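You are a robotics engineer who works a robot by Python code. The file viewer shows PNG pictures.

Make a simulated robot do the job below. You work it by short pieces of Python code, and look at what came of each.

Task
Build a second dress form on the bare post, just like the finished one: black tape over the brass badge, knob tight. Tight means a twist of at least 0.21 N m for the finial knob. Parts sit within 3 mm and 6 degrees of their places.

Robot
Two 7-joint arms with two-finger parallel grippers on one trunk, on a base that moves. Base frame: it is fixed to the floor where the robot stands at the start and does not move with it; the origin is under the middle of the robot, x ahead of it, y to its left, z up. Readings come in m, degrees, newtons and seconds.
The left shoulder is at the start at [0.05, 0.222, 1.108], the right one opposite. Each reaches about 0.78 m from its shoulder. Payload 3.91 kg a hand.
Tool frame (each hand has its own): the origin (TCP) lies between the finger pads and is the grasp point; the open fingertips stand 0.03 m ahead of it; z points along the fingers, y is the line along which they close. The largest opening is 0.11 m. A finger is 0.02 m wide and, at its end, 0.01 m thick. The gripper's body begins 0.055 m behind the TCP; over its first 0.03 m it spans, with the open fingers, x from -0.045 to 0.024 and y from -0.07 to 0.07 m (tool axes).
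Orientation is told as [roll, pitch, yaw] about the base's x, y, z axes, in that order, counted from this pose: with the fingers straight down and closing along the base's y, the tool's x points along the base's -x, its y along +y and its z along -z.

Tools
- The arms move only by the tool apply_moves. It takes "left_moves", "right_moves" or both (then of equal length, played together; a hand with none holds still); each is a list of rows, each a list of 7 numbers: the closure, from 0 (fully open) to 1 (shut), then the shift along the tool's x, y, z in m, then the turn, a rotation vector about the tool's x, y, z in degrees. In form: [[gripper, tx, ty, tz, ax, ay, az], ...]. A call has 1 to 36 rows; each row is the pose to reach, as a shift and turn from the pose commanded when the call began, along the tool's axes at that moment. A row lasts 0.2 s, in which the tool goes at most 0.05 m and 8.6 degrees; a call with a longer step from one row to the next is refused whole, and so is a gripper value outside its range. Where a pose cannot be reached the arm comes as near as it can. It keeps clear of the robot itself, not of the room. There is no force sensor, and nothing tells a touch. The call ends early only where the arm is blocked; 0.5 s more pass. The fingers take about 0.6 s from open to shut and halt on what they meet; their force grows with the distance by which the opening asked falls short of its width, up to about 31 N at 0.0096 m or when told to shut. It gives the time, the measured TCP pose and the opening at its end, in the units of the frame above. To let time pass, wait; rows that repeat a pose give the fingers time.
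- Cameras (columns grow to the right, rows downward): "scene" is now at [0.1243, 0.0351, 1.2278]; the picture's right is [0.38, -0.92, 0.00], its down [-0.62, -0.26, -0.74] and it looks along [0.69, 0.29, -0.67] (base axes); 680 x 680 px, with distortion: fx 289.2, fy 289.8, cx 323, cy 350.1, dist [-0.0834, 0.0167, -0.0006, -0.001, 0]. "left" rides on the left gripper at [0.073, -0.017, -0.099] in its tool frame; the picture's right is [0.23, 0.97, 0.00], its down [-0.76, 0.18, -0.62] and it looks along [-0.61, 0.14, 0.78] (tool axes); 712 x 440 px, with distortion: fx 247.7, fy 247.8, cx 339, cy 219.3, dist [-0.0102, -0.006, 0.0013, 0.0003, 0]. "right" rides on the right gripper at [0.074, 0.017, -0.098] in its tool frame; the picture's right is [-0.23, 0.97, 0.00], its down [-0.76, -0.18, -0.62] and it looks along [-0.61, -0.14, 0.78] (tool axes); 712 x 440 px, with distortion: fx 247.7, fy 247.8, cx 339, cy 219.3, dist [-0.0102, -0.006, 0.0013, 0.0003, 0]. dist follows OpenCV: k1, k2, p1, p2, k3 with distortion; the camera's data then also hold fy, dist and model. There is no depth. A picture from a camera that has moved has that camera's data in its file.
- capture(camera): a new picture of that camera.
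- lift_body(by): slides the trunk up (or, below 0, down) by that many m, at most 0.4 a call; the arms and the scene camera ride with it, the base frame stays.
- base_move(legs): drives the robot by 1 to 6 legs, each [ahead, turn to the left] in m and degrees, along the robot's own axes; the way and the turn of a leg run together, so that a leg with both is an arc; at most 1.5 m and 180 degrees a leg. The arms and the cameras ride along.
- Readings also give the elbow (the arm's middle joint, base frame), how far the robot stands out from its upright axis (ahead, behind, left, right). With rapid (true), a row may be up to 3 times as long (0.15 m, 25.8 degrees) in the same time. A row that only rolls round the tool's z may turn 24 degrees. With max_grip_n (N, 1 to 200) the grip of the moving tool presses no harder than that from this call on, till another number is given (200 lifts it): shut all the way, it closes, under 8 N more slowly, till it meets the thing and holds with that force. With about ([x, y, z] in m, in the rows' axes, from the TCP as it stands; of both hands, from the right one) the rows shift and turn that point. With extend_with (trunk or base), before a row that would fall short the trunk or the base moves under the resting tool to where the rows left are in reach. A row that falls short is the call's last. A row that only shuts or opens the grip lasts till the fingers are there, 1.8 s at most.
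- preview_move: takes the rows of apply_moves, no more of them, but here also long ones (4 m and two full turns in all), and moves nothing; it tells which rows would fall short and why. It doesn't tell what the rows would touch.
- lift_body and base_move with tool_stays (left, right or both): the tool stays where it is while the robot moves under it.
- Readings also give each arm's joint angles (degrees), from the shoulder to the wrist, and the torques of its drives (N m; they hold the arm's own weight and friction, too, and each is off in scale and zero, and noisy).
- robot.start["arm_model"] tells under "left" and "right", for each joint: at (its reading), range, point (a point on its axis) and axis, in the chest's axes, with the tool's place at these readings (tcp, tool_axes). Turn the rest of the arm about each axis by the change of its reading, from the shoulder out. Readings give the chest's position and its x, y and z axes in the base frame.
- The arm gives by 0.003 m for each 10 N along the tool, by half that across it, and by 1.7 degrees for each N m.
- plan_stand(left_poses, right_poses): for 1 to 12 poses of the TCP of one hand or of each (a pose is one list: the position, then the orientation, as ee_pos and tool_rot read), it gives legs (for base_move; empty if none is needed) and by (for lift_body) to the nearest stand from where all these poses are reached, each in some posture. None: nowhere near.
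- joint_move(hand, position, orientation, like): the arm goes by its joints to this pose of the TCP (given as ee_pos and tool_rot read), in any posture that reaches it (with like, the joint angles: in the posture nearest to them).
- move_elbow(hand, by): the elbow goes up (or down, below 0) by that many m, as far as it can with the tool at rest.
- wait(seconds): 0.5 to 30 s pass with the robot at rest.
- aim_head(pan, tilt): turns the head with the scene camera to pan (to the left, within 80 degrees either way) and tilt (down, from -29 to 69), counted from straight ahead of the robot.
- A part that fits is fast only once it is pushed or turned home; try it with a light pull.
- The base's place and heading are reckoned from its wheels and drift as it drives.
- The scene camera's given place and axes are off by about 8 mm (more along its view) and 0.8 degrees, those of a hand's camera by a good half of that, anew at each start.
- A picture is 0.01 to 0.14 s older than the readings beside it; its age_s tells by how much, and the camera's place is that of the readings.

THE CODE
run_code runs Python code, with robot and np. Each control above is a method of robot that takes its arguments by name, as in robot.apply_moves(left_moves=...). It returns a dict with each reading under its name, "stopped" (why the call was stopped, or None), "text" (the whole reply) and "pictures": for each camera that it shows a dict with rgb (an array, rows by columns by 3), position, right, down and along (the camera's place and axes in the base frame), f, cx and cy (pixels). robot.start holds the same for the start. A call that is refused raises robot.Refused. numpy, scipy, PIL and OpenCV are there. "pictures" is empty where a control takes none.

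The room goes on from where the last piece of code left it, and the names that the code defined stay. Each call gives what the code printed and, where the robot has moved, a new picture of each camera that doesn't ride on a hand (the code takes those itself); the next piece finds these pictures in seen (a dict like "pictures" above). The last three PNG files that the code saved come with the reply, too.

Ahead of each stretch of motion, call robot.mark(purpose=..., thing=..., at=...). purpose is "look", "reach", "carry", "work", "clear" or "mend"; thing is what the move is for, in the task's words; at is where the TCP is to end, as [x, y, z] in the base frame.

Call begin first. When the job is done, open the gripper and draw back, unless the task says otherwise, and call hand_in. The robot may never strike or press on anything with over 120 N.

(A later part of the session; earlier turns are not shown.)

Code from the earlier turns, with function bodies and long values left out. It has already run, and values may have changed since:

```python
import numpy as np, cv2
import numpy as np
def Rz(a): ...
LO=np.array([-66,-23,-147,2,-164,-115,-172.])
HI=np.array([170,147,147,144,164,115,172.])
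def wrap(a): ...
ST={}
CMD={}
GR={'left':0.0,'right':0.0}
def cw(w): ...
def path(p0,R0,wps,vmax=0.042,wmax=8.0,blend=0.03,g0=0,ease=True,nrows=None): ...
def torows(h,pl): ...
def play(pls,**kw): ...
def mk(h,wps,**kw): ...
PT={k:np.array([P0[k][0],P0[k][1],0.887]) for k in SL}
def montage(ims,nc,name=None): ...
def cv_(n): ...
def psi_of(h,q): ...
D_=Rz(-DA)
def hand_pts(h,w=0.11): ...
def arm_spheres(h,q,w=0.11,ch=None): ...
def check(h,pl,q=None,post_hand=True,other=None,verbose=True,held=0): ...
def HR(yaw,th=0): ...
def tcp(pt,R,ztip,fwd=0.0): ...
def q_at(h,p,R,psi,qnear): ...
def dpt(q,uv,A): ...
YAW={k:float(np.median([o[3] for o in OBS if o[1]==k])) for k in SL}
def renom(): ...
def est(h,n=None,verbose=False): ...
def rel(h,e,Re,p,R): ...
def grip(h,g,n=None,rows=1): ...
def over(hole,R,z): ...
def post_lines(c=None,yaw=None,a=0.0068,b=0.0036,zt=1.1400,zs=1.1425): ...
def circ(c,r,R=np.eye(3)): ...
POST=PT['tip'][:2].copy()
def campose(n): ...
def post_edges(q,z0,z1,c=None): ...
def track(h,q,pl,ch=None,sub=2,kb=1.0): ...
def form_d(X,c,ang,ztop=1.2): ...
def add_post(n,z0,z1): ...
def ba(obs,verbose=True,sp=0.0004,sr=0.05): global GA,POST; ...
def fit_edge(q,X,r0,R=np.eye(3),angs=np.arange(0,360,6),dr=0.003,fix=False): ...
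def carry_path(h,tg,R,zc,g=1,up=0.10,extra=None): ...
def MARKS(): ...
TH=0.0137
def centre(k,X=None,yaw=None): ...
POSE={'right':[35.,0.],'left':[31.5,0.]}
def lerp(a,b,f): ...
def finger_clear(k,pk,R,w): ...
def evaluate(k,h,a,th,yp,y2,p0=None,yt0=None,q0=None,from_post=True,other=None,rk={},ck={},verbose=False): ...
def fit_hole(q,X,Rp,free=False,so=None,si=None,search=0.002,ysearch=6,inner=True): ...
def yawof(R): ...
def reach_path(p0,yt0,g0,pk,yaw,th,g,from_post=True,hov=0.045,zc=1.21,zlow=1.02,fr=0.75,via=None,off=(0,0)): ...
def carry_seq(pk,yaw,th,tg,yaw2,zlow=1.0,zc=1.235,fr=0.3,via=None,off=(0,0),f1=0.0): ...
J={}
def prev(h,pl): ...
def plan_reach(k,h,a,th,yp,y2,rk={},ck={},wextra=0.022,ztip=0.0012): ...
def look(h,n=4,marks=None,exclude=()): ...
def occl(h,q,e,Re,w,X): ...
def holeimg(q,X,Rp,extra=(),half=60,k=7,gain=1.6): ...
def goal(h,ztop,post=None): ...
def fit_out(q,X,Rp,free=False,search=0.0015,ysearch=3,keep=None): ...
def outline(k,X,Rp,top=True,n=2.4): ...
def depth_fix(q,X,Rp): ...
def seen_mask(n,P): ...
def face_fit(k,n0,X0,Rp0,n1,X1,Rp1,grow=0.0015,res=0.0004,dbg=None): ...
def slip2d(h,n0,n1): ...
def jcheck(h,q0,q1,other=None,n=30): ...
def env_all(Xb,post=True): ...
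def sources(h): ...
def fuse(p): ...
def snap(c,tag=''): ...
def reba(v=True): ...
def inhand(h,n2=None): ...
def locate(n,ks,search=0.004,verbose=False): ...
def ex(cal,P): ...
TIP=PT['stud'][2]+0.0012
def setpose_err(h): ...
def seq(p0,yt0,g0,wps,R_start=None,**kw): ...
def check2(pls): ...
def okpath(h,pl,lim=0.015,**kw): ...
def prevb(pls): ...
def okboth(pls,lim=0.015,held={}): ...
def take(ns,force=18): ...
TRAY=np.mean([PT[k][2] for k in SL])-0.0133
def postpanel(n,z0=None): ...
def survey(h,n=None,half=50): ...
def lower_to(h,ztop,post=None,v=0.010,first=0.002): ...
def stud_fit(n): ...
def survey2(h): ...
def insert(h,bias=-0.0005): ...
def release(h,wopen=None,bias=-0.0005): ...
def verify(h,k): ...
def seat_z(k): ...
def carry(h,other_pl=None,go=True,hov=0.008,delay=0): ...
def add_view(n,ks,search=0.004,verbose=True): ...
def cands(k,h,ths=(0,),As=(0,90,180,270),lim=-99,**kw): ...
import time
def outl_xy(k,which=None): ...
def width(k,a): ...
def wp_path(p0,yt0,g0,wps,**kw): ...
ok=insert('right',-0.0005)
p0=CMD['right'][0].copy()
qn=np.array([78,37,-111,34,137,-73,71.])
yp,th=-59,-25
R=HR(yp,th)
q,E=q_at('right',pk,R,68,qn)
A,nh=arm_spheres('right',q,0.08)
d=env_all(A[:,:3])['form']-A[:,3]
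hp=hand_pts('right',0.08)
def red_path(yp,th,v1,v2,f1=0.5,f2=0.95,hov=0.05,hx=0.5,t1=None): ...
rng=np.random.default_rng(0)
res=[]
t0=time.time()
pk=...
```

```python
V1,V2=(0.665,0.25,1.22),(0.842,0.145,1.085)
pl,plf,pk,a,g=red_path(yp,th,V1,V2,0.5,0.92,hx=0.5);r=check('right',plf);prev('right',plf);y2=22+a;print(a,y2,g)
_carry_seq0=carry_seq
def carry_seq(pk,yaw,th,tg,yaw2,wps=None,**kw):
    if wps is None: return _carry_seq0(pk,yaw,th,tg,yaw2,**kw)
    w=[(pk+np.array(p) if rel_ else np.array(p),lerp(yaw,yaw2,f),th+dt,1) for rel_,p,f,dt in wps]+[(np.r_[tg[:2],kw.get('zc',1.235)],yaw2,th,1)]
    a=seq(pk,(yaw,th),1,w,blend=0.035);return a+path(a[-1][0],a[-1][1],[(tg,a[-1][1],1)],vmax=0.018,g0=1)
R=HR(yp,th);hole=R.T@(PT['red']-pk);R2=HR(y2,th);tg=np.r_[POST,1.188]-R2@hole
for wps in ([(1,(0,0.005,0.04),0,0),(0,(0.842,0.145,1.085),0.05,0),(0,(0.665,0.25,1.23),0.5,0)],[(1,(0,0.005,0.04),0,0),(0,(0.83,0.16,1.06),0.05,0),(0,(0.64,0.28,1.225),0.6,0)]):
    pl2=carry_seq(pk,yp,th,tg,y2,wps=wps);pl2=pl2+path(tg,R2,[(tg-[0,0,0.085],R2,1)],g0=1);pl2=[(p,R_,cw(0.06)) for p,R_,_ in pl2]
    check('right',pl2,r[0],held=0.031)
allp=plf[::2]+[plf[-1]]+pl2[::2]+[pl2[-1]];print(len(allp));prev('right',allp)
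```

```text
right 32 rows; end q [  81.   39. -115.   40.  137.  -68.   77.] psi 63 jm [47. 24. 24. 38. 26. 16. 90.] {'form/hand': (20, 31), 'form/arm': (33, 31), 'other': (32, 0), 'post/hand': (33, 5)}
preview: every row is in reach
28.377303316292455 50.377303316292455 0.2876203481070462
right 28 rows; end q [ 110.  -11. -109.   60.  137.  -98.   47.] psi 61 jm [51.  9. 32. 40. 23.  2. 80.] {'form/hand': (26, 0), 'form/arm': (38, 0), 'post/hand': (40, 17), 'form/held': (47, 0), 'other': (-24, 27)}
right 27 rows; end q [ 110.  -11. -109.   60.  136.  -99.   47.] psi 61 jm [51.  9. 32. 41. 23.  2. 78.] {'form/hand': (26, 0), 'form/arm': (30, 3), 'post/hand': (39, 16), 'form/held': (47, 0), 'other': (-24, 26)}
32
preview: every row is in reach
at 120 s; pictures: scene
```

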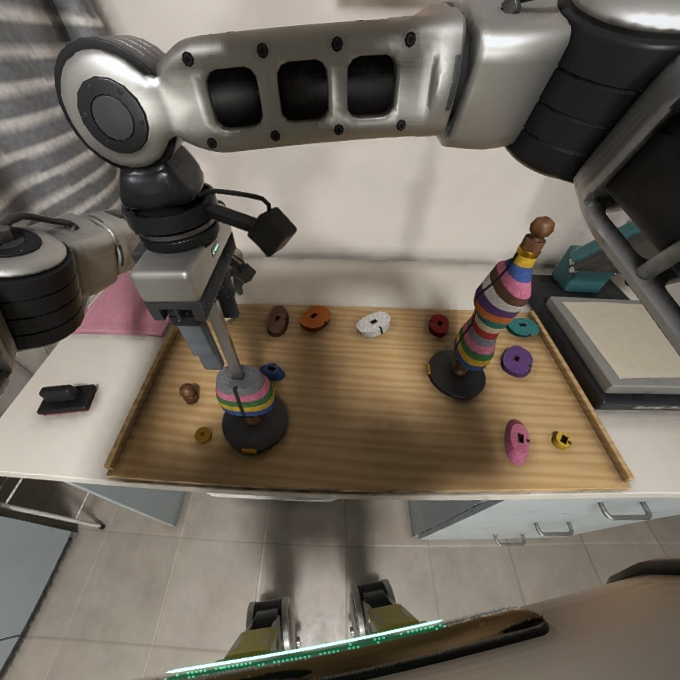

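```python
print(LO,HI)
for yp in(-45,-55,-65,-75,-87.4):
  for th in(-8,-12,-16,-20):
    R=HR(yp,th);pk=tcp(centre('red'),R,TRAY+0.0012);out=[]
    for psi in(65,):
        q,E=q_at('right',pk,R,psi,qn)
        if q is None: out.append(None);continue
        A,nh=arm_spheres('right',q,0.08);dd=env_all(A[:,:3]);d=dd['form']-A[:,3];up=A[:nh,2]>0.93;out.append((round(d[:nh][up].min()*1e3),round(d[nh:].min()*1e3),round(q[3])))
    a=wrap(yp-YAW['red']-180);R2=HR(22+a,th);hole=R.T@(PT['red']-pk);OS,_=arm_spheres('left',ST['left_joint angles'])
    for z in(1.215,1.187,1.135,1.1035):
        q,E=q_at('right',np.r_[POST,z]-R2@hole,R2,65,np.array([110,-11,-109,60,137,-98,47.]))
        if q is None: out.append(None);continue
        A,nh=arm_spheres('right',q,0.07);v=(np.linalg.norm(A[:,None,:3]-OS[None,:,:3],axis=2)-A[:,3:4]-OS[:,3]).min();out.append((round(q[5]),round(v*1e3)))
    print(yp,th,out)
```

```text
[ -66.  -23. -147.    2. -164. -115. -172.] [170. 147. 147. 144. 164. 115. 172.]
-45 -8 [(21, 8, 50), (-100, 37), (-96, 19), (-90, -9), (-87, -11)]
-45 -12 [(24, 11, 46), (-104, 37), (-100, 15), (-94, -12), (-90, -17)]
-45 -16 [(28, 14, 41), (-108, 35), (-104, 11), (-98, -16), (-94, -23)]
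-45 -20 [(31, 15, 34), (-113, 30), (-109, 7), (-102, -20), (-99, -27)]
-55 -8 [(20, 7, 53), (-99, 33), (-95, 23), (-89, -9), (-86, -13)]
-55 -12 [(21, 14, 50), (-103, 33), (-99, 21), (-92, -13), (-89, -17)]
-55 -16 [(22, 20, 46), (-106, 33), (-102, 18), (-96, -16), (-92, -19)]
-55 -20 [(24, 24, 42), (-110, 33), (-106, 14), (-100, -18), (-96, -19)]
-65 -8 [(23, 7, 55), (-98, 30), (-94, 27), (-88, -5), (-84, -7)]
-65 -12 [(23, 14, 54), (-101, 30), (-97, 26), (-91, -6), (-87, -9)]
-65 -16 [(22, 22, 52), (-104, 30), (-100, 23), (-94, -8), (-90, -14)]
-65 -20 [(21, 29, 49), (-107, 30), (-103, 20), (-97, -12), (-93, -17)]
-75 -8 [(19, 6, 57), (-96, 28), (-93, 26), (-86, 3), (-83, -2)]
-75 -12 [(18, 14, 57), (-99, 28), (-95, 26), (-88, 0), (-85, -3)]
-75 -16 [(19, 22, 56), (-101, 28), (-97, 26), (-91, -2), (-87, -4)]
-75 -20 [(19, 30, 56), (-104, 28), (-100, 26), (-94, -3), (-90, -4)]
-87.4 -8 [(10, 5, 60), (-94, 29), (-91, 25), (-84, 10), (-81, 9)]
-87.4 -12 [(11, 13, 61), (-96, 29), (-92, 25), (-86, 11), (-82, 9)]
-87.4 -16 [(12, 18, 62), (-97, 29), (-93, 25), (-87, 12), (-83, 9)]
-87.4 -20 [(12, 25, 62), (-99, 29), (-95, 25), (-89, 11), (-85, 8)]
at 120 s; pictures: none, as the robot has not moved
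```

```python
yp,th=-70,-19
res=[]
for it in range(50):
    v1=(rng.uniform(.60,.72),rng.uniform(.2,.3),rng.uniform(1.2,1.24));v2=(rng.uniform(.82,.87),rng.uniform(.10,.17),rng.uniform(1.03,1.13));f1=rng.uniform(.4,.7);f2=rng.uniform(.85,1);hx=rng.uniform(0,1)
    pl,plf,pk,a,g=red_path(yp,th,v1,v2,f1,f2,hx=hx);r=check('right',plf,verbose=False)
    if r: res.append((round(min(r[1]['form/hand'][0]+0.008,r[1]['form/arm'][0],r[1]['post/hand'][0])*1e3,1),len(pl),np.round(v1,3),np.round(v2,3),round(f1,2),round(f2,2),round(hx,2),{k:(round(v[0]*1e3),v[1]) for k,v in r[1].items() if v[0]<0.05}))
res.sort(key=lambda x:-x[0]);print(len(res))
for x in res[:6]: print(x)
# left waiting poses
a=wrap(yp-YAW['red']-180);R=HR(yp,th);R2=HR(22+a,th);hole=R.T@(PT['red']-pk)
RS=[arm_spheres('right',q_at('right',np.r_[POST,z]-R2@hole,R2,65,np.array([110,-11,-109,60,137,-98,47.]))[0],0.08)[0] for z in(1.215,1.16,1.1035)];RS=np.vstack(RS)
RL=HR(69.4,13);pkL=J['left']['pk']
for W in[(0.52,0.58,1.10),(0.48,0.58,1.15),(0.45,0.56,1.20),(0.42,0.55,1.22),(0.50,0.60,1.05),(0.46,0.60,1.10)]:
  for yw in(-60,-110,-158):
    plL=wp_path(pkL,(69.4,13),cw(0.067),[(pkL+[0,0,0.04],69.4,13,cw(.067)),((0.63,0.54,1.0),55,13,cw(.067)),(W,yw,13,cw(.067))],blend=0.035)
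    r=check('left',plL,verbose=False,held=0.034)
    if r is None: print(W,yw,None);continue
    A,nh=arm_spheres('left',r[0],0.07);v=(np.linalg.norm(A[:,None,:3]-RS[None,:,:3],axis=2)-A[:,3:4]-RS[:,3]).min()
    print(W,yw,len(plL),'other',round(v*1e3),r[0].round(),r[2].round(),{k:(round(v[0]*1e3),v[1]) for k,v in r[1].items() if v[0]<0.05 and k!='other'})
```

```text
50
(np.float64(26.6), 29, array([0.704, 0.232, 1.22 ]), array([0.85 , 0.151, 1.045]), 0.48, 0.96, 0.57, {'form/hand': (19, 32), 'form/arm': (28, 32), 'other': (32, 0), 'post/hand': (34, 4)})
(np.float64(26.6), 27, array([0.681, 0.257, 1.225]), array([0.865, 0.112, 1.045]), 0.44, 0.86, 0.53, {'form/hand': (19, 30), 'form/arm': (28, 30), 'other': (32, 0), 'post/hand': (33, 4)})
(np.float64(26.6), 30, array([0.711, 0.242, 1.215]), array([0.851, 0.146, 1.096]), 0.43, 0.94, 0.74, {'form/hand': (19, 33), 'form/arm': (28, 33), 'other': (32, 0), 'post/hand': (32, 4)})
(np.float64(26.6), 30, array([0.691, 0.249, 1.228]), array([0.836, 0.162, 1.057]), 0.4, 0.96, 0.68, {'form/hand': (19, 33), 'form/arm': (28, 33), 'other': (32, 0), 'post/hand': (34, 4)})
(np.float64(26.6), 29, array([0.614, 0.243, 1.225]), array([0.839, 0.15 , 1.053]), 0.44, 0.96, 0.67, {'form/hand': (19, 32), 'form/arm': (28, 32), 'other': (32, 0), 'post/hand': (37, 5)})
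(np.float64(26.6), 31, array([0.652, 0.214, 1.227]), array([0.857, 0.111, 1.099]), 0.51, 0.99, 0.75, {'form/hand': (19, 34), 'form/arm': (28, 34), 'other': (32, 0), 'post/hand': (38, 5)})
(0.52, 0.58, 1.1) -60 19 other 71 [101.  47. -99.  78. 109. -85. -61.] [ 69.  23.  35.  20.  55.  30. 102.] {'shirt/hand': (-73, 18), 'shirt/arm': (-49, 17), 'shirt/held': (13, 18)}
(0.52, 0.58, 1.1) -110 25 other 94 [  99.   40.  -97.   68.  109.  -97. -113.] [71. 23. 35. 20. 55. 18. 59.] {'shirt/hand': (-73, 21), 'shirt/arm': (-49, 22), 'shirt/held': (12, 24)}
(0.52, 0.58, 1.1) -158 31 other 52 [ 102.   34. -102.   65.  106. -101. -159.] [68. 23. 35. 20. 56. 14. 13.] {'shirt/hand': (-57, 21), 'shirt/arm': (-39, 22), 'shirt/held': (8, 30)}
(0.48, 0.58, 1.15) -60 19 other 87 [ 111.   53. -103.   85.  113.  -89.  -60.] [ 59.  23.  35.  20.  51.  26. 102.] {'shirt/hand': (-53, 18), 'shirt/arm': (-51, 18), 'shirt/held': (-1, 18)}
(0.48, 0.58, 1.15) -110 25 other 73 [ 107.   47.  -99.   76.  113. -101. -110.] [63. 23. 35. 20. 51. 14. 62.] {'shirt/hand': (-86, 22), 'shirt/arm': (-50, 19), 'shirt/held': (-2, 24)}
(0.48, 0.58, 1.15) -158 31 other 51 [ 113.   41. -109.   75.  112. -103. -157.] [57. 23. 35. 20. 51. 12. 15.] {'shirt/hand': (-67, 21), 'shirt/arm': (-44, 23), 'shirt/held': (-6, 30)}
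(0.45, 0.56, 1.2) -60 19 other 84 [114.  57. -95.  92. 114. -97. -54.] [ 56.  23.  35.  20.  50.  18. 102.] {'shirt/hand': (-42, 17), 'shirt/arm': (-40, 17), 'shirt/held': (9, 17)}
(0.45, 0.56, 1.2) -110 25 other 47 [ 119.   50. -105.   83.  120. -103. -106.] [51. 23. 35. 20. 44. 11. 66.] {'shirt/hand': (-78, 22), 'shirt/arm': (-43, 23), 'shirt/held': (7, 23)}
(0.45, 0.56, 1.2) -158 31 other 46 [ 124.   43. -114.   82.  119. -105. -154.] [46. 23. 33. 20. 45.  9. 18.] {'shirt/hand': (-62, 21), 'shirt/arm': (-36, 22), 'shirt/held': (6, 28)}
(0.42, 0.55, 1.22) -60 19 other 92 [ 117.   61.  -94.   97.  116. -100.  -51.] [ 53.  23.  35.  20.  48.  15. 102.] {'shirt/hand': (-26, 15), 'shirt/arm': (-21, 15), 'shirt/held': (18, 15)}
(0.42, 0.55, 1.22) -110 25 other 50 [ 126.   54. -109.   90.  123. -104. -104.] [44. 23. 35. 20. 41. 10. 68.] {'shirt/hand': (-54, 24), 'shirt/arm': (-34, 24), 'shirt/held': (14, 21)}
(0.42, 0.55, 1.22) -158 31 other 46 [ 131.   47. -117.   89.  122. -107. -152.] [39. 23. 30. 20. 42.  8. 20.] {'shirt/hand': (-63, 21), 'shirt/arm': (-33, 19), 'shirt/held': (13, 26)}
(0.5, 0.6, 1.05) -60 19 other 104 [ 96.  51. -99.  80. 106. -80. -65.] [ 73.  23.  35.  20.  58.  35. 102.] {'shirt/hand': (-70, 18), 'shirt/arm': (-68, 18), 'shirt/held': (-6, 18)}
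(0.5, 0.6, 1.05) -110 25 other 118 [  95.   44.  -99.   70.  107.  -92. -116.] [74. 23. 35. 20. 56. 23. 56.] {'shirt/hand': (-96, 22), 'shirt/arm': (-64, 24), 'shirt/held': (-7, 24)}
(0.5, 0.6, 1.05) -158 31 other 76 [  94.   39.  -98.   68.   99.  -98. -161.] [74. 23. 35. 20. 57. 17. 11.] {'shirt/hand': (-75, 21), 'shirt/arm': (-48, 22), 'shirt/held': (-10, 30)}
(0.46, 0.6, 1.1) -60 19 other 116 [ 105.   58. -103.   88.  109.  -85.  -63.] [ 65.  23.  35.  20.  55.  30. 102.] {'shirt/hand': (-67, 16), 'shirt/arm': (-65, 16), 'shirt/held': (-27, 18)}
(0.46, 0.6, 1.1) -110 25 other 94 [ 101.   52.  -98.   79.  109.  -97. -113.] [69. 23. 35. 20. 55. 18. 59.] {'shirt/hand': (-109, 24), 'shirt/arm': (-68, 21), 'shirt/held': (-28, 24)}
(0.46, 0.6, 1.1) -158 31 other 78 [ 104.   47. -104.   78.  105. -101. -158.] [66. 23. 35. 20. 55. 14. 14.] {'shirt/hand': (-85, 22), 'shirt/arm': (-56, 24), 'shirt/held': (-32, 30)}
at 120 s; pictures: none, as the robot has not moved
```

```python
hpR=hand_pts('right',0.07)
def lab(i,nh,hp): return tuple(hp[i].round(3).tolist()) if i<nh else ('fore',i-nh) if i<nh+10 else ('upper',i-nh-10)
for yp,th in[(-70,-19),(-77,-18)]:
  a=wrap(yp-YAW['red']-180);R=HR(yp,th);pk=tcp(centre('red'),R,TRAY+0.0012);R2=HR(22+a,th);hole=R.T@(PT['red']-pk)
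  for zl in (0,-0.045):
   for psiL in(63,90,120,150):
    qL,E=q_at('left',CMD['left'][0]+[0,0,zl],CMD['left'][1],psiL,np.array(ST['left_joint angles']))
    if qL is None: print(psiL,None);continue
    OS,nl=arm_spheres('left',qL,0.09);out=[]
    for z in(1.187,1.135,1.1035):
        A,nh=arm_spheres('right',q_at('right',np.r_[POST,z]-R2@hole,R2,65,np.array([110,-11,-109,60,137,-98,47.]))[0],0.07)
        Dm=np.linalg.norm(A[:,None,:3]-OS[None,:,:3],axis=2)-A[:,3:4]-OS[:,3];i,j_=np.unravel_index(Dm.argmin(),Dm.shape);out.append((round(Dm.min()*1e3),lab(i,nh,hpR),lab(j_,nl,hand_pts('left'))))
    print(yp,zl,psiL,qL.round(),E.round(3),out)
```

```text
-70 0 63 [  86.    3. -118.   30.  101.  -67.   67.] [0.391 0.46  1.21 ] [(21, (-0.045, 0.07, -0.055, 0.0), ('fore', np.int64(2))), (-11, (-0.045, 0.07, -0.055, 0.0), ('fore', np.int64(3))), (-13, (-0.045, 0.07, -0.08, 0.0), ('fore', np.int64(3)))]
-70 0 90 [ 80.   5. -92.  30.  75. -74.  66.] [0.384 0.464 1.185] [(30, (0.0, 0.042, 0.019, 0.011), ('fore', np.int64(1))), (0, (-0.045, 0.07, -0.055, 0.0), ('fore', np.int64(3))), (-7, (-0.045, 0.07, -0.055, 0.0), ('fore', np.int64(3)))]
-70 0 120 [ 73.   3. -62.  30.  47. -81.  62.] [0.382 0.455 1.157] [(30, (0.0, 0.042, 0.019, 0.011), ('fore', np.int64(1))), (10, (-0.045, 0.07, -0.055, 0.0), ('fore', np.int64(3))), (-10, (-0.045, 0.07, -0.055, 0.0), ('fore', np.int64(3)))]
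-70 0 150 [ 67.  -2. -33.  30.  19. -85.  56.] [0.386 0.435 1.137] [(23, (0.0, 0.042, 0.019, 0.011), ('fore', np.int64(1))), (7, (0.0, 0.042, 0.019, 0.011), ('fore', np.int64(1))), (-11, (-0.045, 0.07, -0.055, 0.0), ('fore', np.int64(3)))]
-70 -0.045 63 [  79.   -4. -119.   15.  103.  -65.   59.] [0.401 0.427 1.17 ] [(0, (0.0, 0.042, 0.019, 0.011), ('fore', np.int64(1))), (-7, (0.0, 0.042, 0.0, 0.011), ('fore', np.int64(1))), (-23, (-0.045, 0.07, -0.055, 0.0), ('fore', np.int64(3)))]
-70 -0.045 90 [ 75.  -3. -93.  15.  77. -68.  59.] [0.398 0.428 1.162] [(5, (0.0, 0.042, 0.019, 0.011), ('fore', np.int64(1))), (-5, (0.0, 0.042, 0.0, 0.011), ('fore', np.int64(1))), (-17, (-0.045, 0.07, -0.055, 0.0), ('fore', np.int64(3)))]
-70 -0.045 120 [ 72.  -4. -63.  15.  47. -72.  58.] [0.397 0.425 1.154] [(7, (0.0, 0.042, 0.019, 0.011), ('fore', np.int64(1))), (-6, (0.0, 0.042, 0.0, 0.011), ('fore', np.int64(1))), (-12, (-0.045, 0.07, -0.055, 0.0), ('fore', np.int64(3)))]
-70 -0.045 150 [ 69.  -6. -33.  15.  19. -74.  54.] [0.398 0.418 1.147] [(7, (0.0, 0.042, 0.019, 0.011), ('fore', np.int64(1))), (-11, (0.0, 0.042, 0.019, 0.011), ('fore', np.int64(1))), (-12, (0.0, 0.042, -0.02, 0.011), ('fore', np.int64(2)))]
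-77 0 63 [  86.    3. -118.   30.  101.  -67.   67.] [0.391 0.46  1.21 ] [(23, (0.0, 0.042, 0.0, 0.011), ('fore', np.int64(1))), (-3, (-0.045, 0.07, -0.055, 0.0), ('fore', np.int64(3))), (-3, (-0.045, 0.07, -0.08, 0.0), ('fore', np.int64(4)))]
-77 0 90 [ 80.   5. -92.  30.  75. -74.  66.] [0.384 0.464 1.185] [(29, (0.0, 0.042, 0.019, 0.011), ('fore', np.int64(2))), (8, (-0.045, 0.07, -0.055, 0.0), ('fore', np.int64(3))), (1, (-0.045, 0.07, -0.055, 0.0), ('fore', np.int64(3)))]
-77 0 120 [ 73.   3. -62.  30.  47. -81.  62.] [0.382 0.455 1.157] [(30, (0.0, 0.042, 0.019, 0.011), ('fore', np.int64(2))), (17, (-0.045, 0.07, -0.055, 0.0), ('fore', np.int64(3))), (-1, (-0.045, 0.07, -0.055, 0.0), ('fore', np.int64(3)))]
-77 0 150 [ 67.  -2. -33.  30.  19. -85.  56.] [0.386 0.435 1.137] [(24, (0.0, 0.042, 0.019, 0.011), ('fore', np.int64(1))), (6, (0.0, 0.042, 0.019, 0.011), ('fore', np.int64(2))), (-3, (-0.045, 0.07, -0.055, 0.0), ('fore', np.int64(3)))]
-77 -0.045 63 [  79.   -4. -119.   15.  103.  -65.   59.] [0.401 0.427 1.17 ] [(0, (0.0, 0.042, 0.019, 0.011), ('fore', np.int64(1))), (-6, (0.0, 0.042, 0.0, 0.011), ('fore', np.int64(1))), (-17, (-0.01, 0.07, -0.055, 0.0), ('fore', np.int64(2)))]
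-77 -0.045 90 [ 75.  -3. -93.  15.  77. -68.  59.] [0.398 0.428 1.162] [(5, (0.0, 0.042, 0.019, 0.011), ('fore', np.int64(1))), (-4, (0.0, 0.042, 0.0, 0.011), ('fore', np.int64(1))), (-12, (-0.01, 0.07, -0.055, 0.0), ('fore', np.int64(2)))]
-77 -0.045 120 [ 72.  -4. -63.  15.  47. -72.  58.] [0.397 0.425 1.154] [(7, (0.0, 0.042, 0.019, 0.011), ('fore', np.int64(1))), (-5, (0.0, 0.042, 0.019, 0.011), ('fore', np.int64(1))), (-7, (-0.01, 0.07, -0.055, 0.0), ('fore', np.int64(2)))]
-77 -0.045 150 [ 69.  -6. -33.  15.  19. -74.  54.] [0.398 0.418 1.147] [(7, (0.0, 0.042, 0.019, 0.011), ('fore', np.int64(1))), (-10, (0.0, 0.042, 0.019, 0.011), ('fore', np.int64(1))), (-12, (0.0, 0.042, -0.02, 0.011), ('fore', np.int64(2)))]
at 120 s; pictures: none, as the robot has not moved
```

```python
yp,th=-70,-19
a=wrap(yp-YAW['red']-180);R=HR(yp,th);pk=tcp(centre('red'),R,TRAY+0.0012);R2=HR(22+a,th);hole=R.T@(PT['red']-pk)
RS=np.vstack([arm_spheres('right',q_at('right',np.r_[POST,z]-R2@hole,R2,65,np.array([110,-11,-109,60,137,-98,47.]))[0],0.08)[0] for z in(1.215,1.16,1.1035)])
B=lambda u,v,z: D_.T@np.array([u,v,z]);print(D_@pkL,D_@np.r_[POST,1])
gb=cw(.067);res=[];t0=time.time()
def beige_wait(p1,f1,p2,f2,W,yw,pk=pkL,y0=69.4): return wp_path(pk,(y0,13),1,[(pk+[0,0,0.04],y0,13,1),(p1,lerp(y0,yw,f1),13,1),(p2,lerp(y0,yw,f2),13,1),(W,yw,13,1)],blend=0.035)
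for it in range(400):
    p1=B(rng.uniform(.72,.80),rng.uniform(.22,.28),rng.uniform(1.0,1.12));p2=B(rng.uniform(.56,.68),rng.uniform(.22,.30),rng.uniform(1.12,1.24));W=B(rng.uniform(.44,.54),rng.uniform(.28,.38),rng.uniform(1.15,1.24))
    f1=rng.uniform(0,.4);f2=rng.uniform(f1,1);yw=rng.uniform(-158,-20)
    plL=[(p,R_,gb) for p,R_,_ in beige_wait(p1,f1,p2,f2,W,yw)];r=check('left',plL,verbose=False,held=0.034)
    if r is None: continue
    A,nh=arm_spheres('left',r[0],0.07);v=(np.linalg.norm(A[:,None,:3]-RS[None,:,:3],axis=2)-A[:,3:4]-RS[:,3]).min()
    cl={k:(round(x[0]*1e3),x[1]) for k,x in r[1].items() if x[0]<0.05 and k!='other'}
    sc=min([x[0] for x in cl.values()]+[v*1e3-10,r[2].min()*4,35])-0.4*(len(plL)+(yw+158)/8)
    res.append((round(sc,1),len(plL),(D_@p1).round(3),round(f1,2),(D_@p2).round(3),round(f2,2),(D_@W).round(3),round(yw),round(v*1e3),r[2].round(),cl))
    if time.time()-t0>150: break
res.sort(key=lambda x:-x[0]);print(len(res))
for x in res[:6]: print(x)
```

```text
[0.8323 0.2724 0.9035] [0.5814 0.1548 1.    ]
399
(22.1, 26, array([0.763, 0.226, 1.052]), 0.13, array([0.675, 0.224, 1.236]), 0.39, array([0.449, 0.357, 1.162]), -109, 102, array([53., 23., 36., 18., 44.,  9., 81.]), {'shirt/hand': (44, 18), 'shirt/arm': (35, 3), 'post/hand': (44, 6)})
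(21.7, 22, array([0.785, 0.235, 1.103]), 0.13, array([0.581, 0.258, 1.136]), 0.59, array([0.471, 0.317, 1.213]), -68, 69, array([ 45.,  23.,  36.,  19.,  39.,  14., 102.]), {'shirt/arm': (38, 5), 'post/hand': (36, 11)})
(21.7, 22, array([0.788, 0.246, 1.041]), 0.05, array([0.667, 0.227, 1.236]), 0.4, array([0.458, 0.313, 1.222]), -68, 69, array([46., 23., 36., 18., 36., 12., 95.]), {'shirt/arm': (35, 4)})
(21.0, 18, array([0.781, 0.26 , 1.107]), 0.01, array([0.572, 0.275, 1.204]), 0.72, array([0.487, 0.299, 1.19 ]), -22, 77, array([48., 23., 36., 12., 49., 22., 91.]), {'shirt/arm': (35, 4)})
(20.7, 18, array([0.728, 0.221, 1.116]), 0.26, array([0.631, 0.253, 1.165]), 0.42, array([0.522, 0.327, 1.234]), -36, 77, array([46., 23., 35., 20., 45., 16., 99.]), {'shirt/hand': (38, 14), 'shirt/arm': (34, 3), 'post/hand': (36, 6)})
(20.6, 22, array([0.796, 0.254, 1.106]), 0.05, array([0.642, 0.273, 1.136]), 0.24, array([0.463, 0.304, 1.183]), -45, 84, array([52., 23., 36., 10., 45., 20., 97.]), {'shirt/hand': (45, 10), 'shirt/arm': (36, 6), 'post/hand': (47, 8)})
at 120 s; pictures: none, as the robot has not moved
```

```python
def psi_scan(h,pl,psis=(55,65,75,85,95),q0=None):
    o=track(h,ST[h+'_joint angles'] if q0 is None else q0,pl);out={}
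    for psi in psis:
        mn=(9,0,'')
        for i,(x,row) in enumerate(zip(o,pl)):
            if x is None: break
            q,E=q_at(h,row[0],row[1],psi,x[0])
            if q is None: continue
            A,nh=arm_spheres(h,q,0.11*(1-row[2]))
            for k,d in env_all(A[:,:3]).items():
                v=(d-A[:,3])[nh:].min()
                if v<mn[0]: mn=(v,i,k)
        out[psi]=(round(mn[0]*1e3),)+mn[1:]
    print('arm clearance by elbow angle',out,'tracked psi',[round(x[1]) for x in o if x is not None][::3])
V1,V2=(0.68,0.25,1.225),(0.857,0.125,1.07)
pl,plf,pk,a,g=red_path(yp,th,V1,V2,0.45,0.9,hx=0.55);r=check('right',plf);psi_scan('right',plf);prev('right',plf);print(a,g,psi_of('right',np.array(ST['right_joint angles'])))
```

```text
right 32 rows; end q [  86.   43. -121.   53.  131.  -58.   97.] psi 61 jm [48. 24. 24. 51. 33. 16. 73.] {'form/hand': (19, 31), 'form/arm': (28, 31), 'other': (32, 0), 'post/hand': (34, 4)}
arm clearance by elbow angle {55: (28, 31, 'form'), 65: (28, 31, 'form'), 75: (26, 31, 'form'), 85: (25, 31, 'form'), 95: (22, 31, 'form')} tracked psi [75, 74, 71, 68, 65, 64, 65, 65, 64, 62, 61]
preview: right hand would fall short: row 27, 28, 29, 30, 31, 32 (row 27: joint 7 at its end (1 is at the shoulder); short by 0.008 m and 70.0 degrees; another posture of the arm reaches the last pose; with extend_with the robot looks for a place from which the rows are in reach)
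17.377303316292455 0.2754784048551342 75.1109865228598
at 120 s; pictures: scene
```

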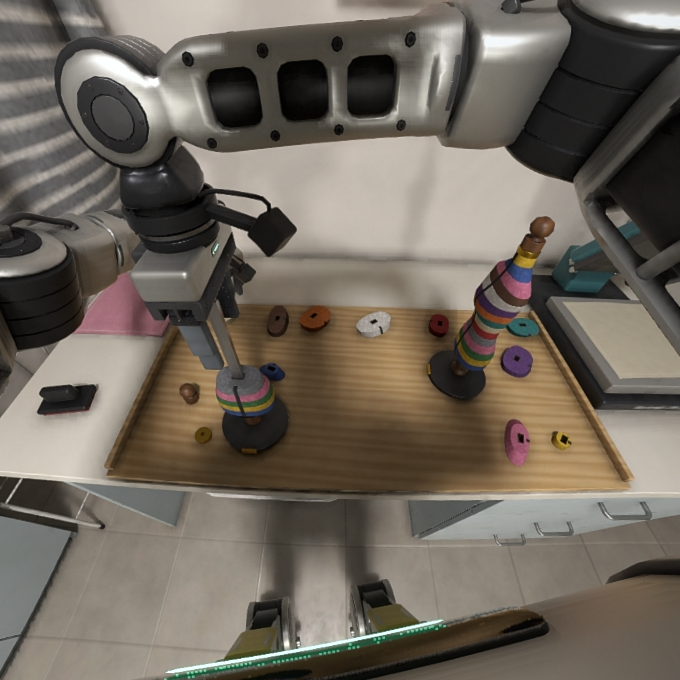

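```python
_torows0=torows
def torows(h,pl):
    rows=_torows0(h,pl);pv=np.zeros(3)
    for r_ in rows:
        v=np.array(r_[4:7]);n=np.linalg.norm(v)
        if n>90:
            w=v*(1-360/n)
            if np.linalg.norm(w-pv)<np.linalg.norm(v-pv): v=w
        r_[4:7]=v.tolist();pv=v
    return rows
print(np.round(torows('right',plf)[22:],3));prev('right',plf)
```

```text
[[  0.275   0.329  -0.248   0.038 -22.86    4.361 153.142]
 [  0.275   0.345  -0.256   0.058 -24.831   3.893 160.783]
 [  0.275   0.361  -0.256   0.088 -26.647   2.84  166.735]
 [  0.275   0.375  -0.252   0.126 -28.475   1.617 172.37 ]
 [  0.275   0.388  -0.247   0.161 -30.18    0.437 177.463]
 [  0.275   0.393  -0.245   0.173 -30.799  -0.001 179.274]
 [  0.275   0.392  -0.245   0.18  -30.799  -0.001 179.274]
 [  0.275   0.388  -0.245   0.198 -30.799  -0.001 179.274]
 [  0.275   0.385  -0.245   0.215 -30.799  -0.001 179.274]
 [  0.275   0.384  -0.245   0.222 -30.799  -0.001 179.274]]
preview: every row is in reach
at 120 s; pictures: scene
```

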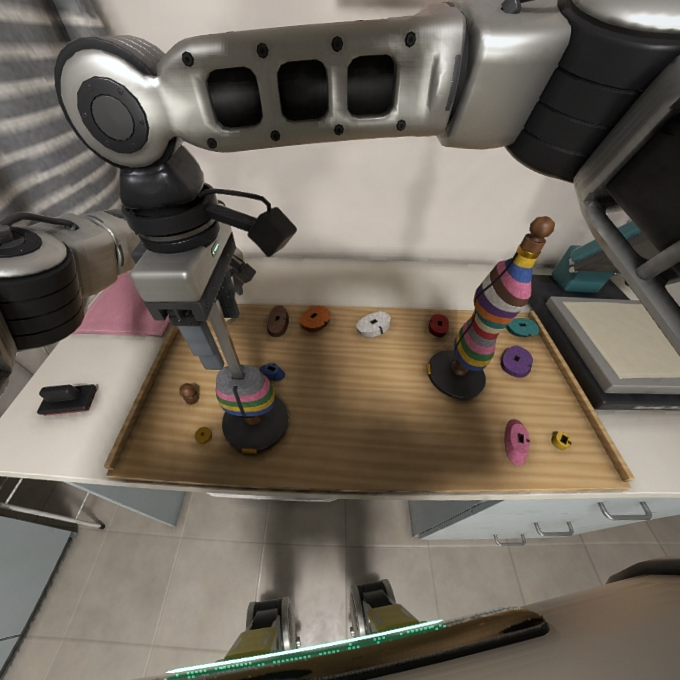

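```python
J['right']=dict(k='red',a=a,th=th,yp=yp,y2=22+a,ck=dict(wps=[(1,(0.003,0.002,0.04),0,0),(0,(0.857,0.125,1.07),0.05,0),(0,(0.68,0.25,1.23),0.5,0)],zc=1.23),g=g,pk=pk,ztip=0.0012)
robot.mark(purpose="reach",thing='red slice',at=pk.tolist())
r=play({'right':pl+pl[-1:]});POSE['right']=[yp,th]
nr=look('right');nl=look('left');print(psi_of('right',np.array(ST['right_joint angles'])))
montage([cv2.resize(cv_(n)['rgb'],None,fx=1.5,fy=1.5) for n in(nr,nl)],1,'a.png')
```

```text
right t 126.0 p [0.8596 0.0765 0.9525] rpy [-0.1, 19.0, -69.8] w 0.0796 err mm [-0.4 -0.7  0.4] deg [-0.03  0.09  0.23] 
   q [88.6, 48.2, -111.8, 58.1, 121.6, -65.2, 101.8] tq [13.78, 1.62, 4.41, -1.31, 0.18, 0.1, -0.15] elb [0.6596, -0.1392, 1.2275] chest [0.2097, 0.0932, 1.2393] stop None
R164 1 marks, rms px 0.0 shift mm [ 0.1 -0.3  0. ]
L165 1 marks, rms px 0.01 shift mm [ 0.  -0.6 -0.1]
70.13952196750162
at 126 s; pictures: scene, a.png
```

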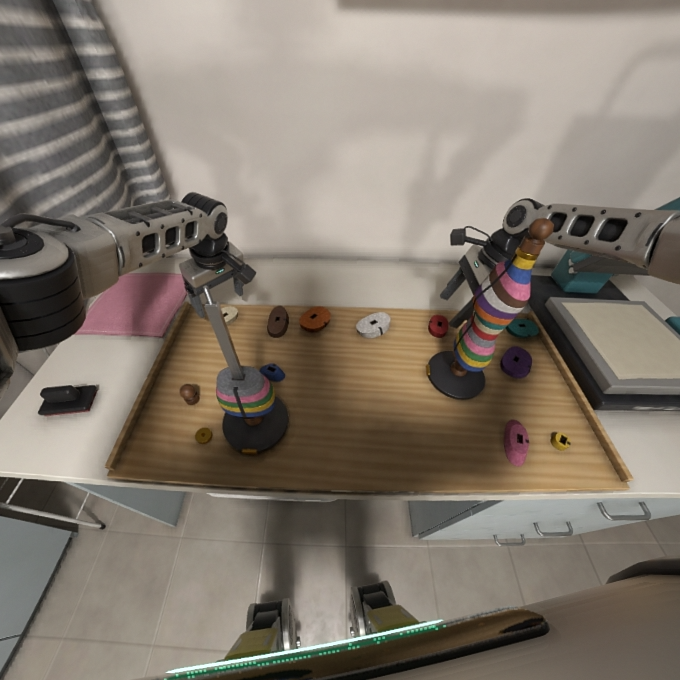

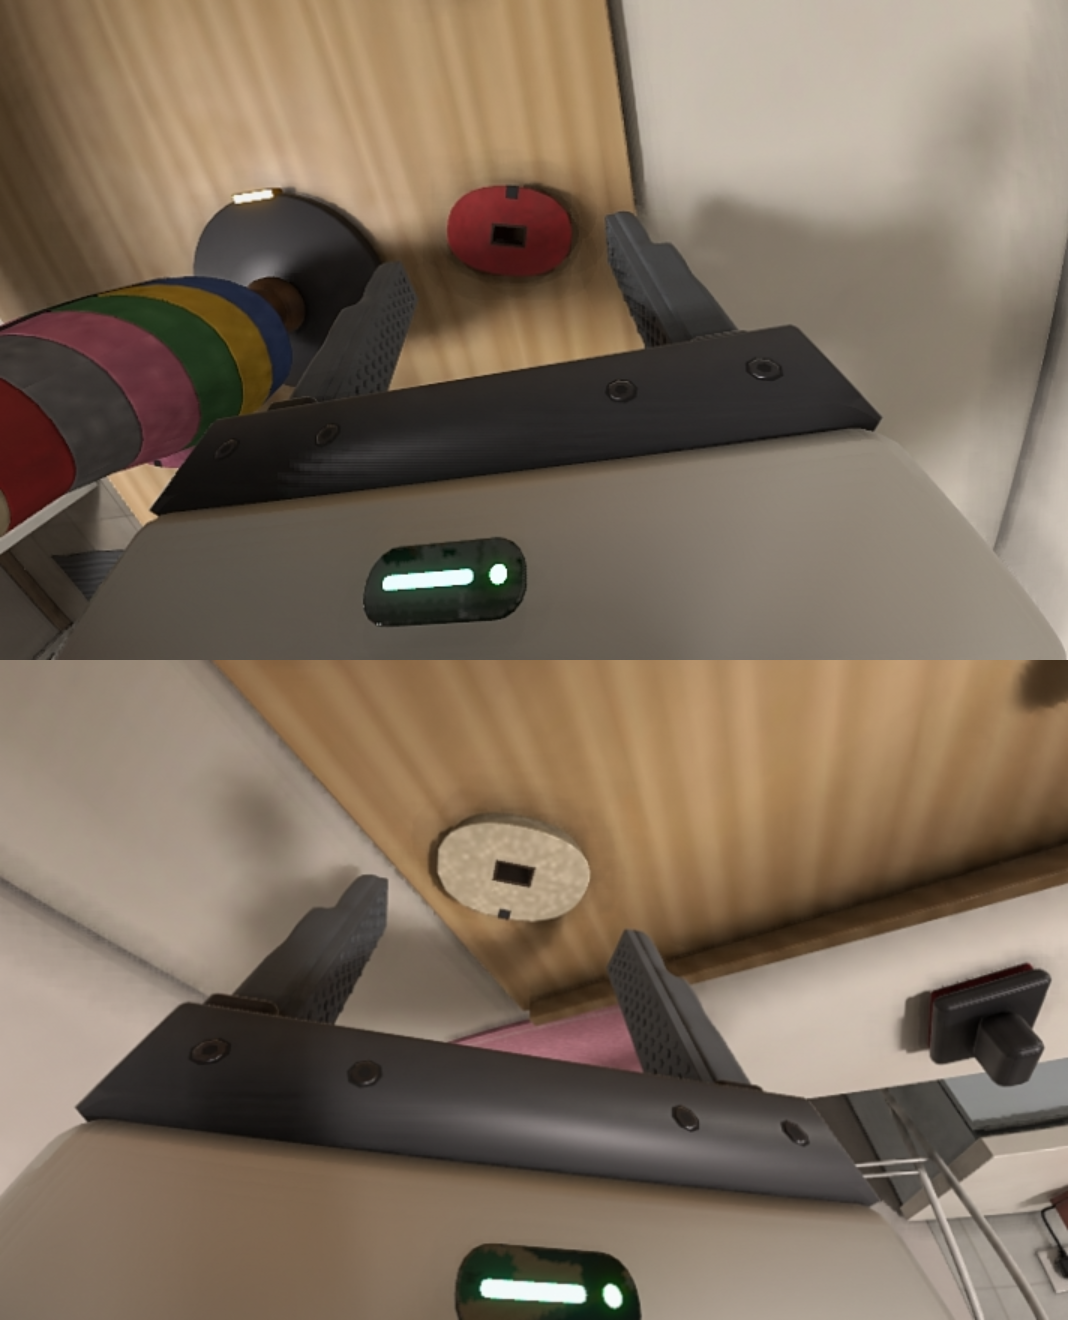

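```python
pls={h:mk(h,[(J[h]['pk'],CMD[h][1],J[h]['g'])],vmax=0.02) for h in('left','right')}
if okboth(pls,0.012):
    robot.mark(purpose="reach",thing='red slice and beige slice',at=J['right']['pk'].tolist())
    print(take({'right':nr,'left':nl}))
```

```text
left 4 rows; end q [  78.   -3. -111.   16.   95.  -66.   60.] psi 71 jm [ 86.  20.  36.  14.  69.  46. 105.] {'shirt/hand': (61, 0), 'shirt/arm': (69, 0), 'post/arm': (43, 3)}
right 4 rows; end q [  82.   45. -111.   53.  123.  -61.   99.] psi 68 jm [83. 68. 36. 51. 41. 51. 70.] {'form/hand': (19, 3), 'form/arm': (27, 3)}
between arms mm 332
preview: every row is in reach
red [ 0.  -0.1  0. ] dyaw -0.1 fit 0.19
right 5 rows; end q [  82.   44. -112.   53.  123.  -60.   99.] psi 67 jm [82. 67. 35. 51. 41. 50. 70.] {'form/hand': (19, 4), 'form/arm': (27, 4)}
beige [0.1 0.1 0. ] dyaw 1.7 fit 0.12
left 4 rows; end q [  77.   -4. -111.   13.   94.  -66.   60.] psi 72 jm [ 86.  19.  36.  11.  70.  46. 105.] {'shirt/hand': (60, 0), 'shirt/arm': (69, 0), 'post/arm': (38, 3)}
right t 127.5 p [0.8576 0.0835 0.9032] rpy [0.5, 19.0, -70.3] w 0.0797 err mm [ 0.6 -2.5  0.9] deg [ 0.12 -0.34 -0.19] 
   q [82.9, 44.6, -113.0, 53.6, 123.9, -59.6, 99.0] tq [13.3, 1.25, 4.33, -1.9, 0.22, 0.03, -0.2] elb [0.6598, -0.1226, 1.2019] chest [0.2105, 0.0906, 1.2383] stop None
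left t 127.5 p [0.6797 0.5554 0.9036] rpy [0.0, -13.2, 70.9] w 0.0895 err mm [ 0.9  0.6 -0.2] deg [ 0.03 -0.03 -0.08] 
   q [76.8, -4.7, -109.0, 11.0, 93.3, -66.6, 59.2] tq [15.0, -0.54, 1.56, -0.84, -0.1, 0.23, 0.04] elb [0.4026, 0.4195, 1.1633] chest [0.2105, 0.0906, 1.2383] stop None
R166 1 marks, rms px 0.01 shift mm [-0.2  0.4 -0. ]
red before grip: centre in tool [ 2.9 -0.4 21.7] tip over tray 1.4 fit 0.18
L167 1 marks, rms px 0.0 shift mm [-0.2 -0.1 -0. ]
beige before grip: centre in tool [ 0.8 -1.  20. ] tip over tray 1.8 fit 0.09
right t 128.8 p [0.8574 0.0835 0.9032] rpy [0.5, 19.0, -70.3] w 0.0603 err mm [ 0.4 -2.5  0.9] deg [ 0.12 -0.34 -0.19] 
   q [82.9, 44.6, -113.0, 53.7, 123.9, -59.6, 99.0] tq [13.76, 2.01, 4.39, -1.7, 0.27, 0.01, -0.21] elb [0.6598, -0.1226, 1.2019] chest [0.2105, 0.0907, 1.2383] stop None
left t 128.8 p [0.6797 0.5552 0.9037] rpy [0.0, -13.2, 70.9] w 0.0664 err mm [ 0.9  0.4 -0.1] deg [ 0.03 -0.03 -0.08] 
   q [76.9, -4.5, -109.0, 11.4, 93.3, -66.7, 59.4] tq [15.47, -0.18, 1.58, -1.15, -0.09, 0.21, 0.01] elb [0.4057, 0.4222, 1.165] chest [0.2105, 0.0907, 1.2383] stop None
R168 no marks
hole fit 0.21 face fit [-0.02  0.07 -0.58 -1.65 -1.79 -0.68] 0.85
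in hand: hole [ 0.001  -0.0002  0.0216] moved [-0.3  0.7  0.5] turned [-1.7 -1.8 -0.9] width 0.0603 expected 0.061697375465935234
L169 no marks
hole fit 0.1 face fit [ 0.21  0.03 -0.22  0.27 -0.01  0.38] 0.98
in hand: hole [0.0023 0.0004 0.0199] moved [-0.4  1.3  0.3] turned [ 0.3 -0.   0.1] width 0.0664 expected 0.067
True
at 129 s; pictures: scene, c.png
```

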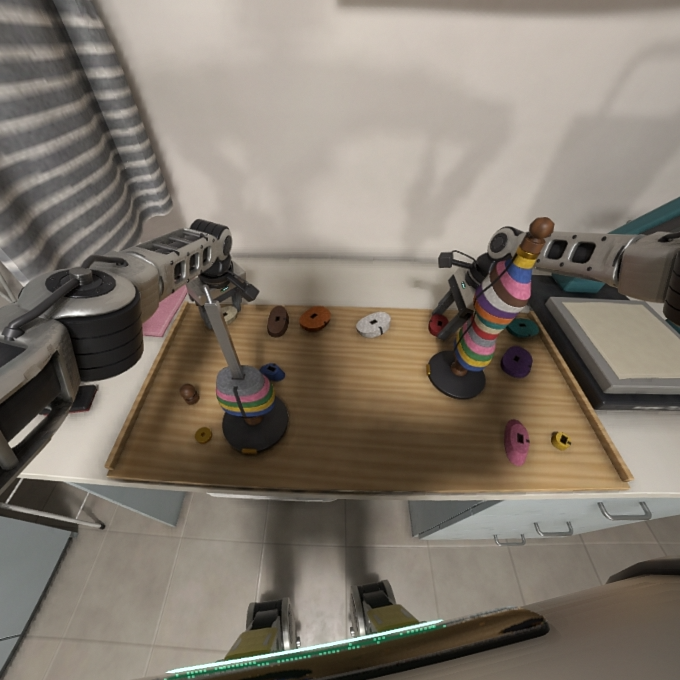

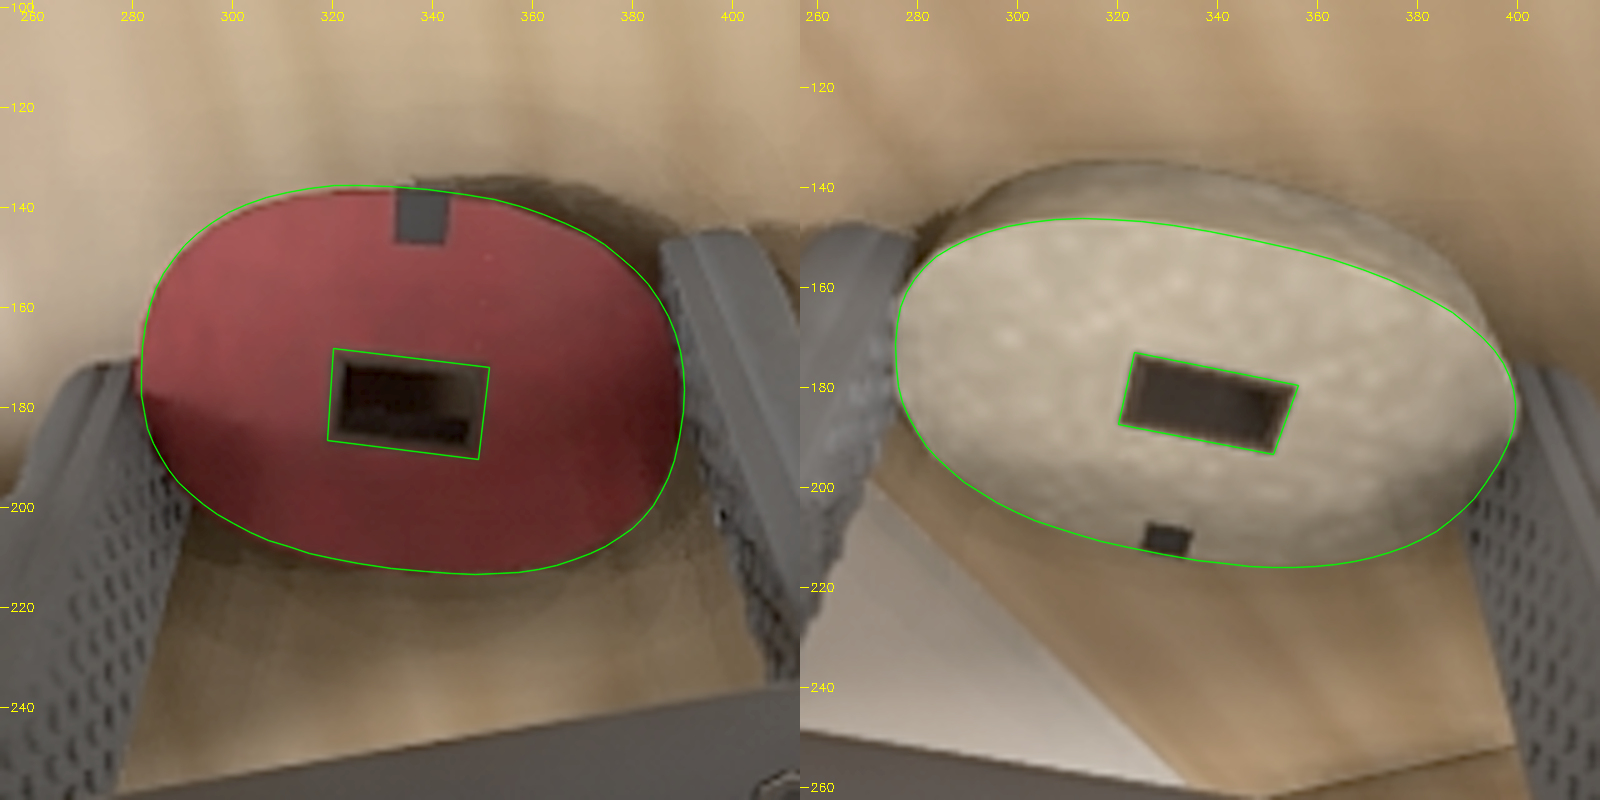

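```python
j=J['right'];e,Re=campose(j['n2']);X=e+Re@j['hole'];Rp=Re@j['Rp']
X2,Rp2,er,_=fit_hole(cv_(j['n2']),np.r_[X[:2],j['X1'][2]],Rz(yawof(Rp)),search=0.001,ysearch=2);print(X,X2,yawof(Rp),yawof(Rp2),yawof(j['Rp1']),er)
j['hole']=Re.T@(X2-e);j['Rp']=Re.T@Rp2
WL=B(0.47,0.32,1.21);ywL=-68
plL=beige_wait(B(0.785,0.24,1.09),0.1,B(0.60,0.25,1.19),0.55,WL,ywL,pk=CMD['left'][0],y0=J['left']['yp'])
ok=carry('right',{'left':plL},go=False,delay=0)
psi_scan('left',plL)
```

```text
[0.8551 0.091  0.8836] [0.8552 0.0911 0.8842] 91.3848524003332 92.03991652848441 92.22815255518606 0.21
right 23 rows; end q [ 118.   -6. -102.   63.  138. -100.   60.] psi 63 jm [50. 16. 34. 53. 25. 12. 66.] {'form/hand': (24, 0), 'form/arm': (32, 0), 'post/hand': (38, 16), 'form/held': (47, 0), 'other': (0, 22)}
left 22 rows; end q [ 120.   76.  -88.  125.  125. -102.  -43.] psi 100 jm [50. 23. 37. 19. 39. 13. 99.] {'shirt/hand': (55, 16), 'shirt/arm': (37, 5), 'post/hand': (41, 12), 'post/arm': (54, 0)}
between arms mm 49
preview: every row is in reach
NOT RUN
arm clearance by elbow angle {55: (50, 3, 'shirt'), 65: (42, 4, 'shirt'), 75: (36, 5, 'shirt'), 85: (32, 5, 'shirt'), 95: (31, 5, 'shirt')} tracked psi [72, 72, 75, 79, 85, 91, 97, 100]
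at 129 s; pictures: scene
```

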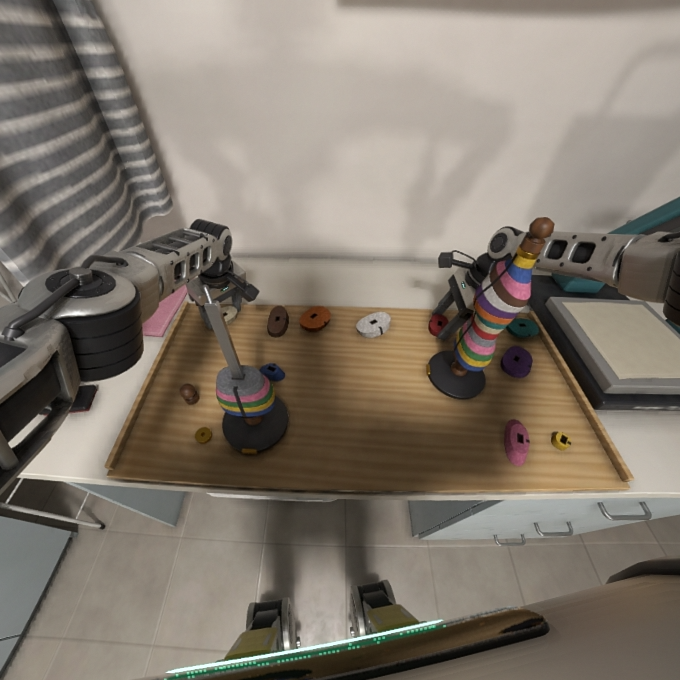

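```python
tgL,RLp=goal('left',TIP+TH+0.008)
for W,yw in[((0.47,0.32,1.21),-68),((0.52,0.32,1.22),-40),((0.51,0.31,1.2),-60),((0.50,0.32,1.18),-50),((0.52,0.31,1.22),-70)]:
    plL=beige_wait(B(0.785,0.24,1.09),0.1,B(0.62,0.25,1.18),0.55,B(*W),yw,pk=CMD['left'][0],y0=J['left']['yp'])
    r=check('left',[(p,R_,gb) for p,R_,_ in plL],held=0.034)
    A,nh=arm_spheres('left',r[0],0.07);v=(np.linalg.norm(A[:,None,:3]-RS[None,:,:3],axis=2)-A[:,3:4]-RS[:,3]).min();print('   to right at post',round(v*1e3))
    pl3=wp_path(B(*W),(yw,13),gb,[(np.r_[tgL[:2],1.235],-158,13,gb),(tgL-[0,0,0.085],-158,13,gb)]);print('   ',end='');check('left',pl3,q=r[0],held=0.034)
```

```text
left 22 rows; end q [ 119.   76.  -86.  125.  124. -102.  -43.] psi 100 jm [51. 23. 37. 19. 40. 13. 99.] {'shirt/hand': (47, 16), 'shirt/arm': (37, 5), 'post/hand': (47, 13), 'post/arm': (54, 0), 'post/held': (62, 13)}
   to right at post 72
   left 16 rows; end q [ 113.   26. -105.  101.  121.  -88. -120.] psi 71 jm [47. 48. 42. 20. 33. 13. 50.] {'shirt/hand': (50, 5), 'post/hand': (34, 8)}
left 19 rows; end q [121.  70. -90. 119. 118. -98. -18.] psi 97 jm [49. 23. 37. 19. 46. 17. 97.] {'shirt/hand': (43, 15), 'shirt/arm': (37, 5), 'post/hand': (49, 11), 'post/arm': (54, 0), 'post/held': (65, 11)}
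   to right at post 75
   left 19 rows; end q [ 113.   26. -105.  101.  121.  -88. -120.] psi 71 jm [47. 48. 42. 26. 33. 14. 50.] {'shirt/hand': (41, 6), 'post/hand': (36, 10)}
left 21 rows; end q [115.  70. -87. 121. 119. -98. -36.] psi 97 jm [55. 23. 37. 19. 45. 17. 98.] {'shirt/hand': (42, 16), 'shirt/arm': (37, 5), 'post/hand': (46, 12), 'post/arm': (54, 0), 'post/held': (63, 12)}
   to right at post 58
   left 17 rows; end q [ 113.   26. -105.  101.  121.  -88. -120.] psi 72 jm [48. 48. 42. 24. 33. 14. 51.] {'shirt/hand': (42, 5), 'post/hand': (29, 8)}
left 20 rows; end q [112.  76. -86. 125. 116. -96. -27.] psi 98 jm [54. 23. 37. 19. 48. 19. 98.] {'shirt/hand': (47, 15), 'shirt/arm': (37, 5), 'post/hand': (47, 12), 'post/arm': (54, 0), 'post/held': (64, 12)}
   to right at post 81
   left 18 rows; end q [ 112.   26. -104.  101.  120.  -89. -119.] psi 72 jm [49. 48. 43. 19. 34. 13. 51.] {'shirt/hand': (44, 6), 'post/hand': (24, 9)}
left 23 rows; end q [ 116.   66.  -86.  115.  122. -101.  -46.] psi 97 jm [54. 23. 37. 19. 42. 14. 99.] {'shirt/hand': (40, 18), 'shirt/arm': (37, 5), 'post/hand': (46, 13), 'post/arm': (53, 0), 'post/held': (63, 14)}
   to right at post 45
   left 16 rows; end q [ 113.   26. -105.  101.  121.  -88. -120.] psi 71 jm [47. 48. 42. 29. 33. 14. 50.] {'shirt/hand': (33, 3), 'shirt/arm': (63, 1), 'post/hand': (35, 8)}
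at 129 s; pictures: none, as the robot has not moved
```

```python
WL=B(0.505,0.32,1.225);ywL=-55
plL=beige_wait(B(0.785,0.24,1.09),0.1,B(0.62,0.25,1.19),0.55,WL,ywL,pk=CMD['left'][0],y0=J['left']['yp'])
ok=carry('right',{'left':plL},delay=0);print(ok)
if ok:
    POSE['left']=[ywL,13];survey('right')
```

```text
right 23 rows; end q [ 118.   -6. -102.   63.  138. -100.   60.] psi 63 jm [50. 16. 34. 53. 25. 12. 66.] {'form/hand': (24, 0), 'form/arm': (32, 0), 'post/hand': (38, 16), 'form/held': (47, 0), 'other': (0, 22)}
left 21 rows; end q [ 121.   71.  -89.  119.  122. -100.  -32.] psi 98 jm [49. 23. 37. 19. 42. 15. 98.] {'shirt/hand': (42, 16), 'shirt/arm': (37, 5), 'post/hand': (47, 12), 'post/arm': (54, 0)}
between arms mm 42
preview: every row is in reach
right t 133.6 p [0.4937 0.3565 1.2068] rpy [0.8, 18.7, 39.8] w 0.0603 err mm [ 0.2 -1.4 -0.2] deg [ 0.42  0.01 -0.07] 
   q [113.1, -5.1, -93.4, 63.4, 130.2, -103.7, 63.6] tq [12.32, 3.73, 4.56, -2.26, 0.21, -0.08, -0.14] elb [0.5741, 0.1103, 1.3529] chest [0.2105, 0.0906, 1.2378] stop None
left t 133.6 p [0.3564 0.4817 1.2238] rpy [-0.1, -13.2, -55.1] w 0.0664 err mm [-0.4  2.  -1.2] deg [-0.22 -0.03 -0.12] 
   q [120.3, 70.9, -88.0, 118.5, 122.0, -100.5, -32.0] tq [6.17, -3.38, 5.28, -1.67, 0.05, 0.36, 0.05] elb [0.0783, 0.5957, 1.2987] chest [0.2105, 0.0906, 1.2378] stop None
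True
R170 2 marks, rms px 0.07 shift mm [ 0.2  0.6 -0.1]
slip px [ 0 -1] 0.36
hole [0.4883 0.3522 1.1879] post-hole mm [-0.91  0.66] yaw err -0.1 tilt [ 0.  -0.3]
S171 8 marks, rms px 0.06 shift mm [ 0.5  0.4 -0.6]
post edges [np.float64(0.0004), array([ 0.1259, -0.992 ]), np.float64(0.0137), np.float64(0.015)]
at 134 s; pictures: scene, a.png
```

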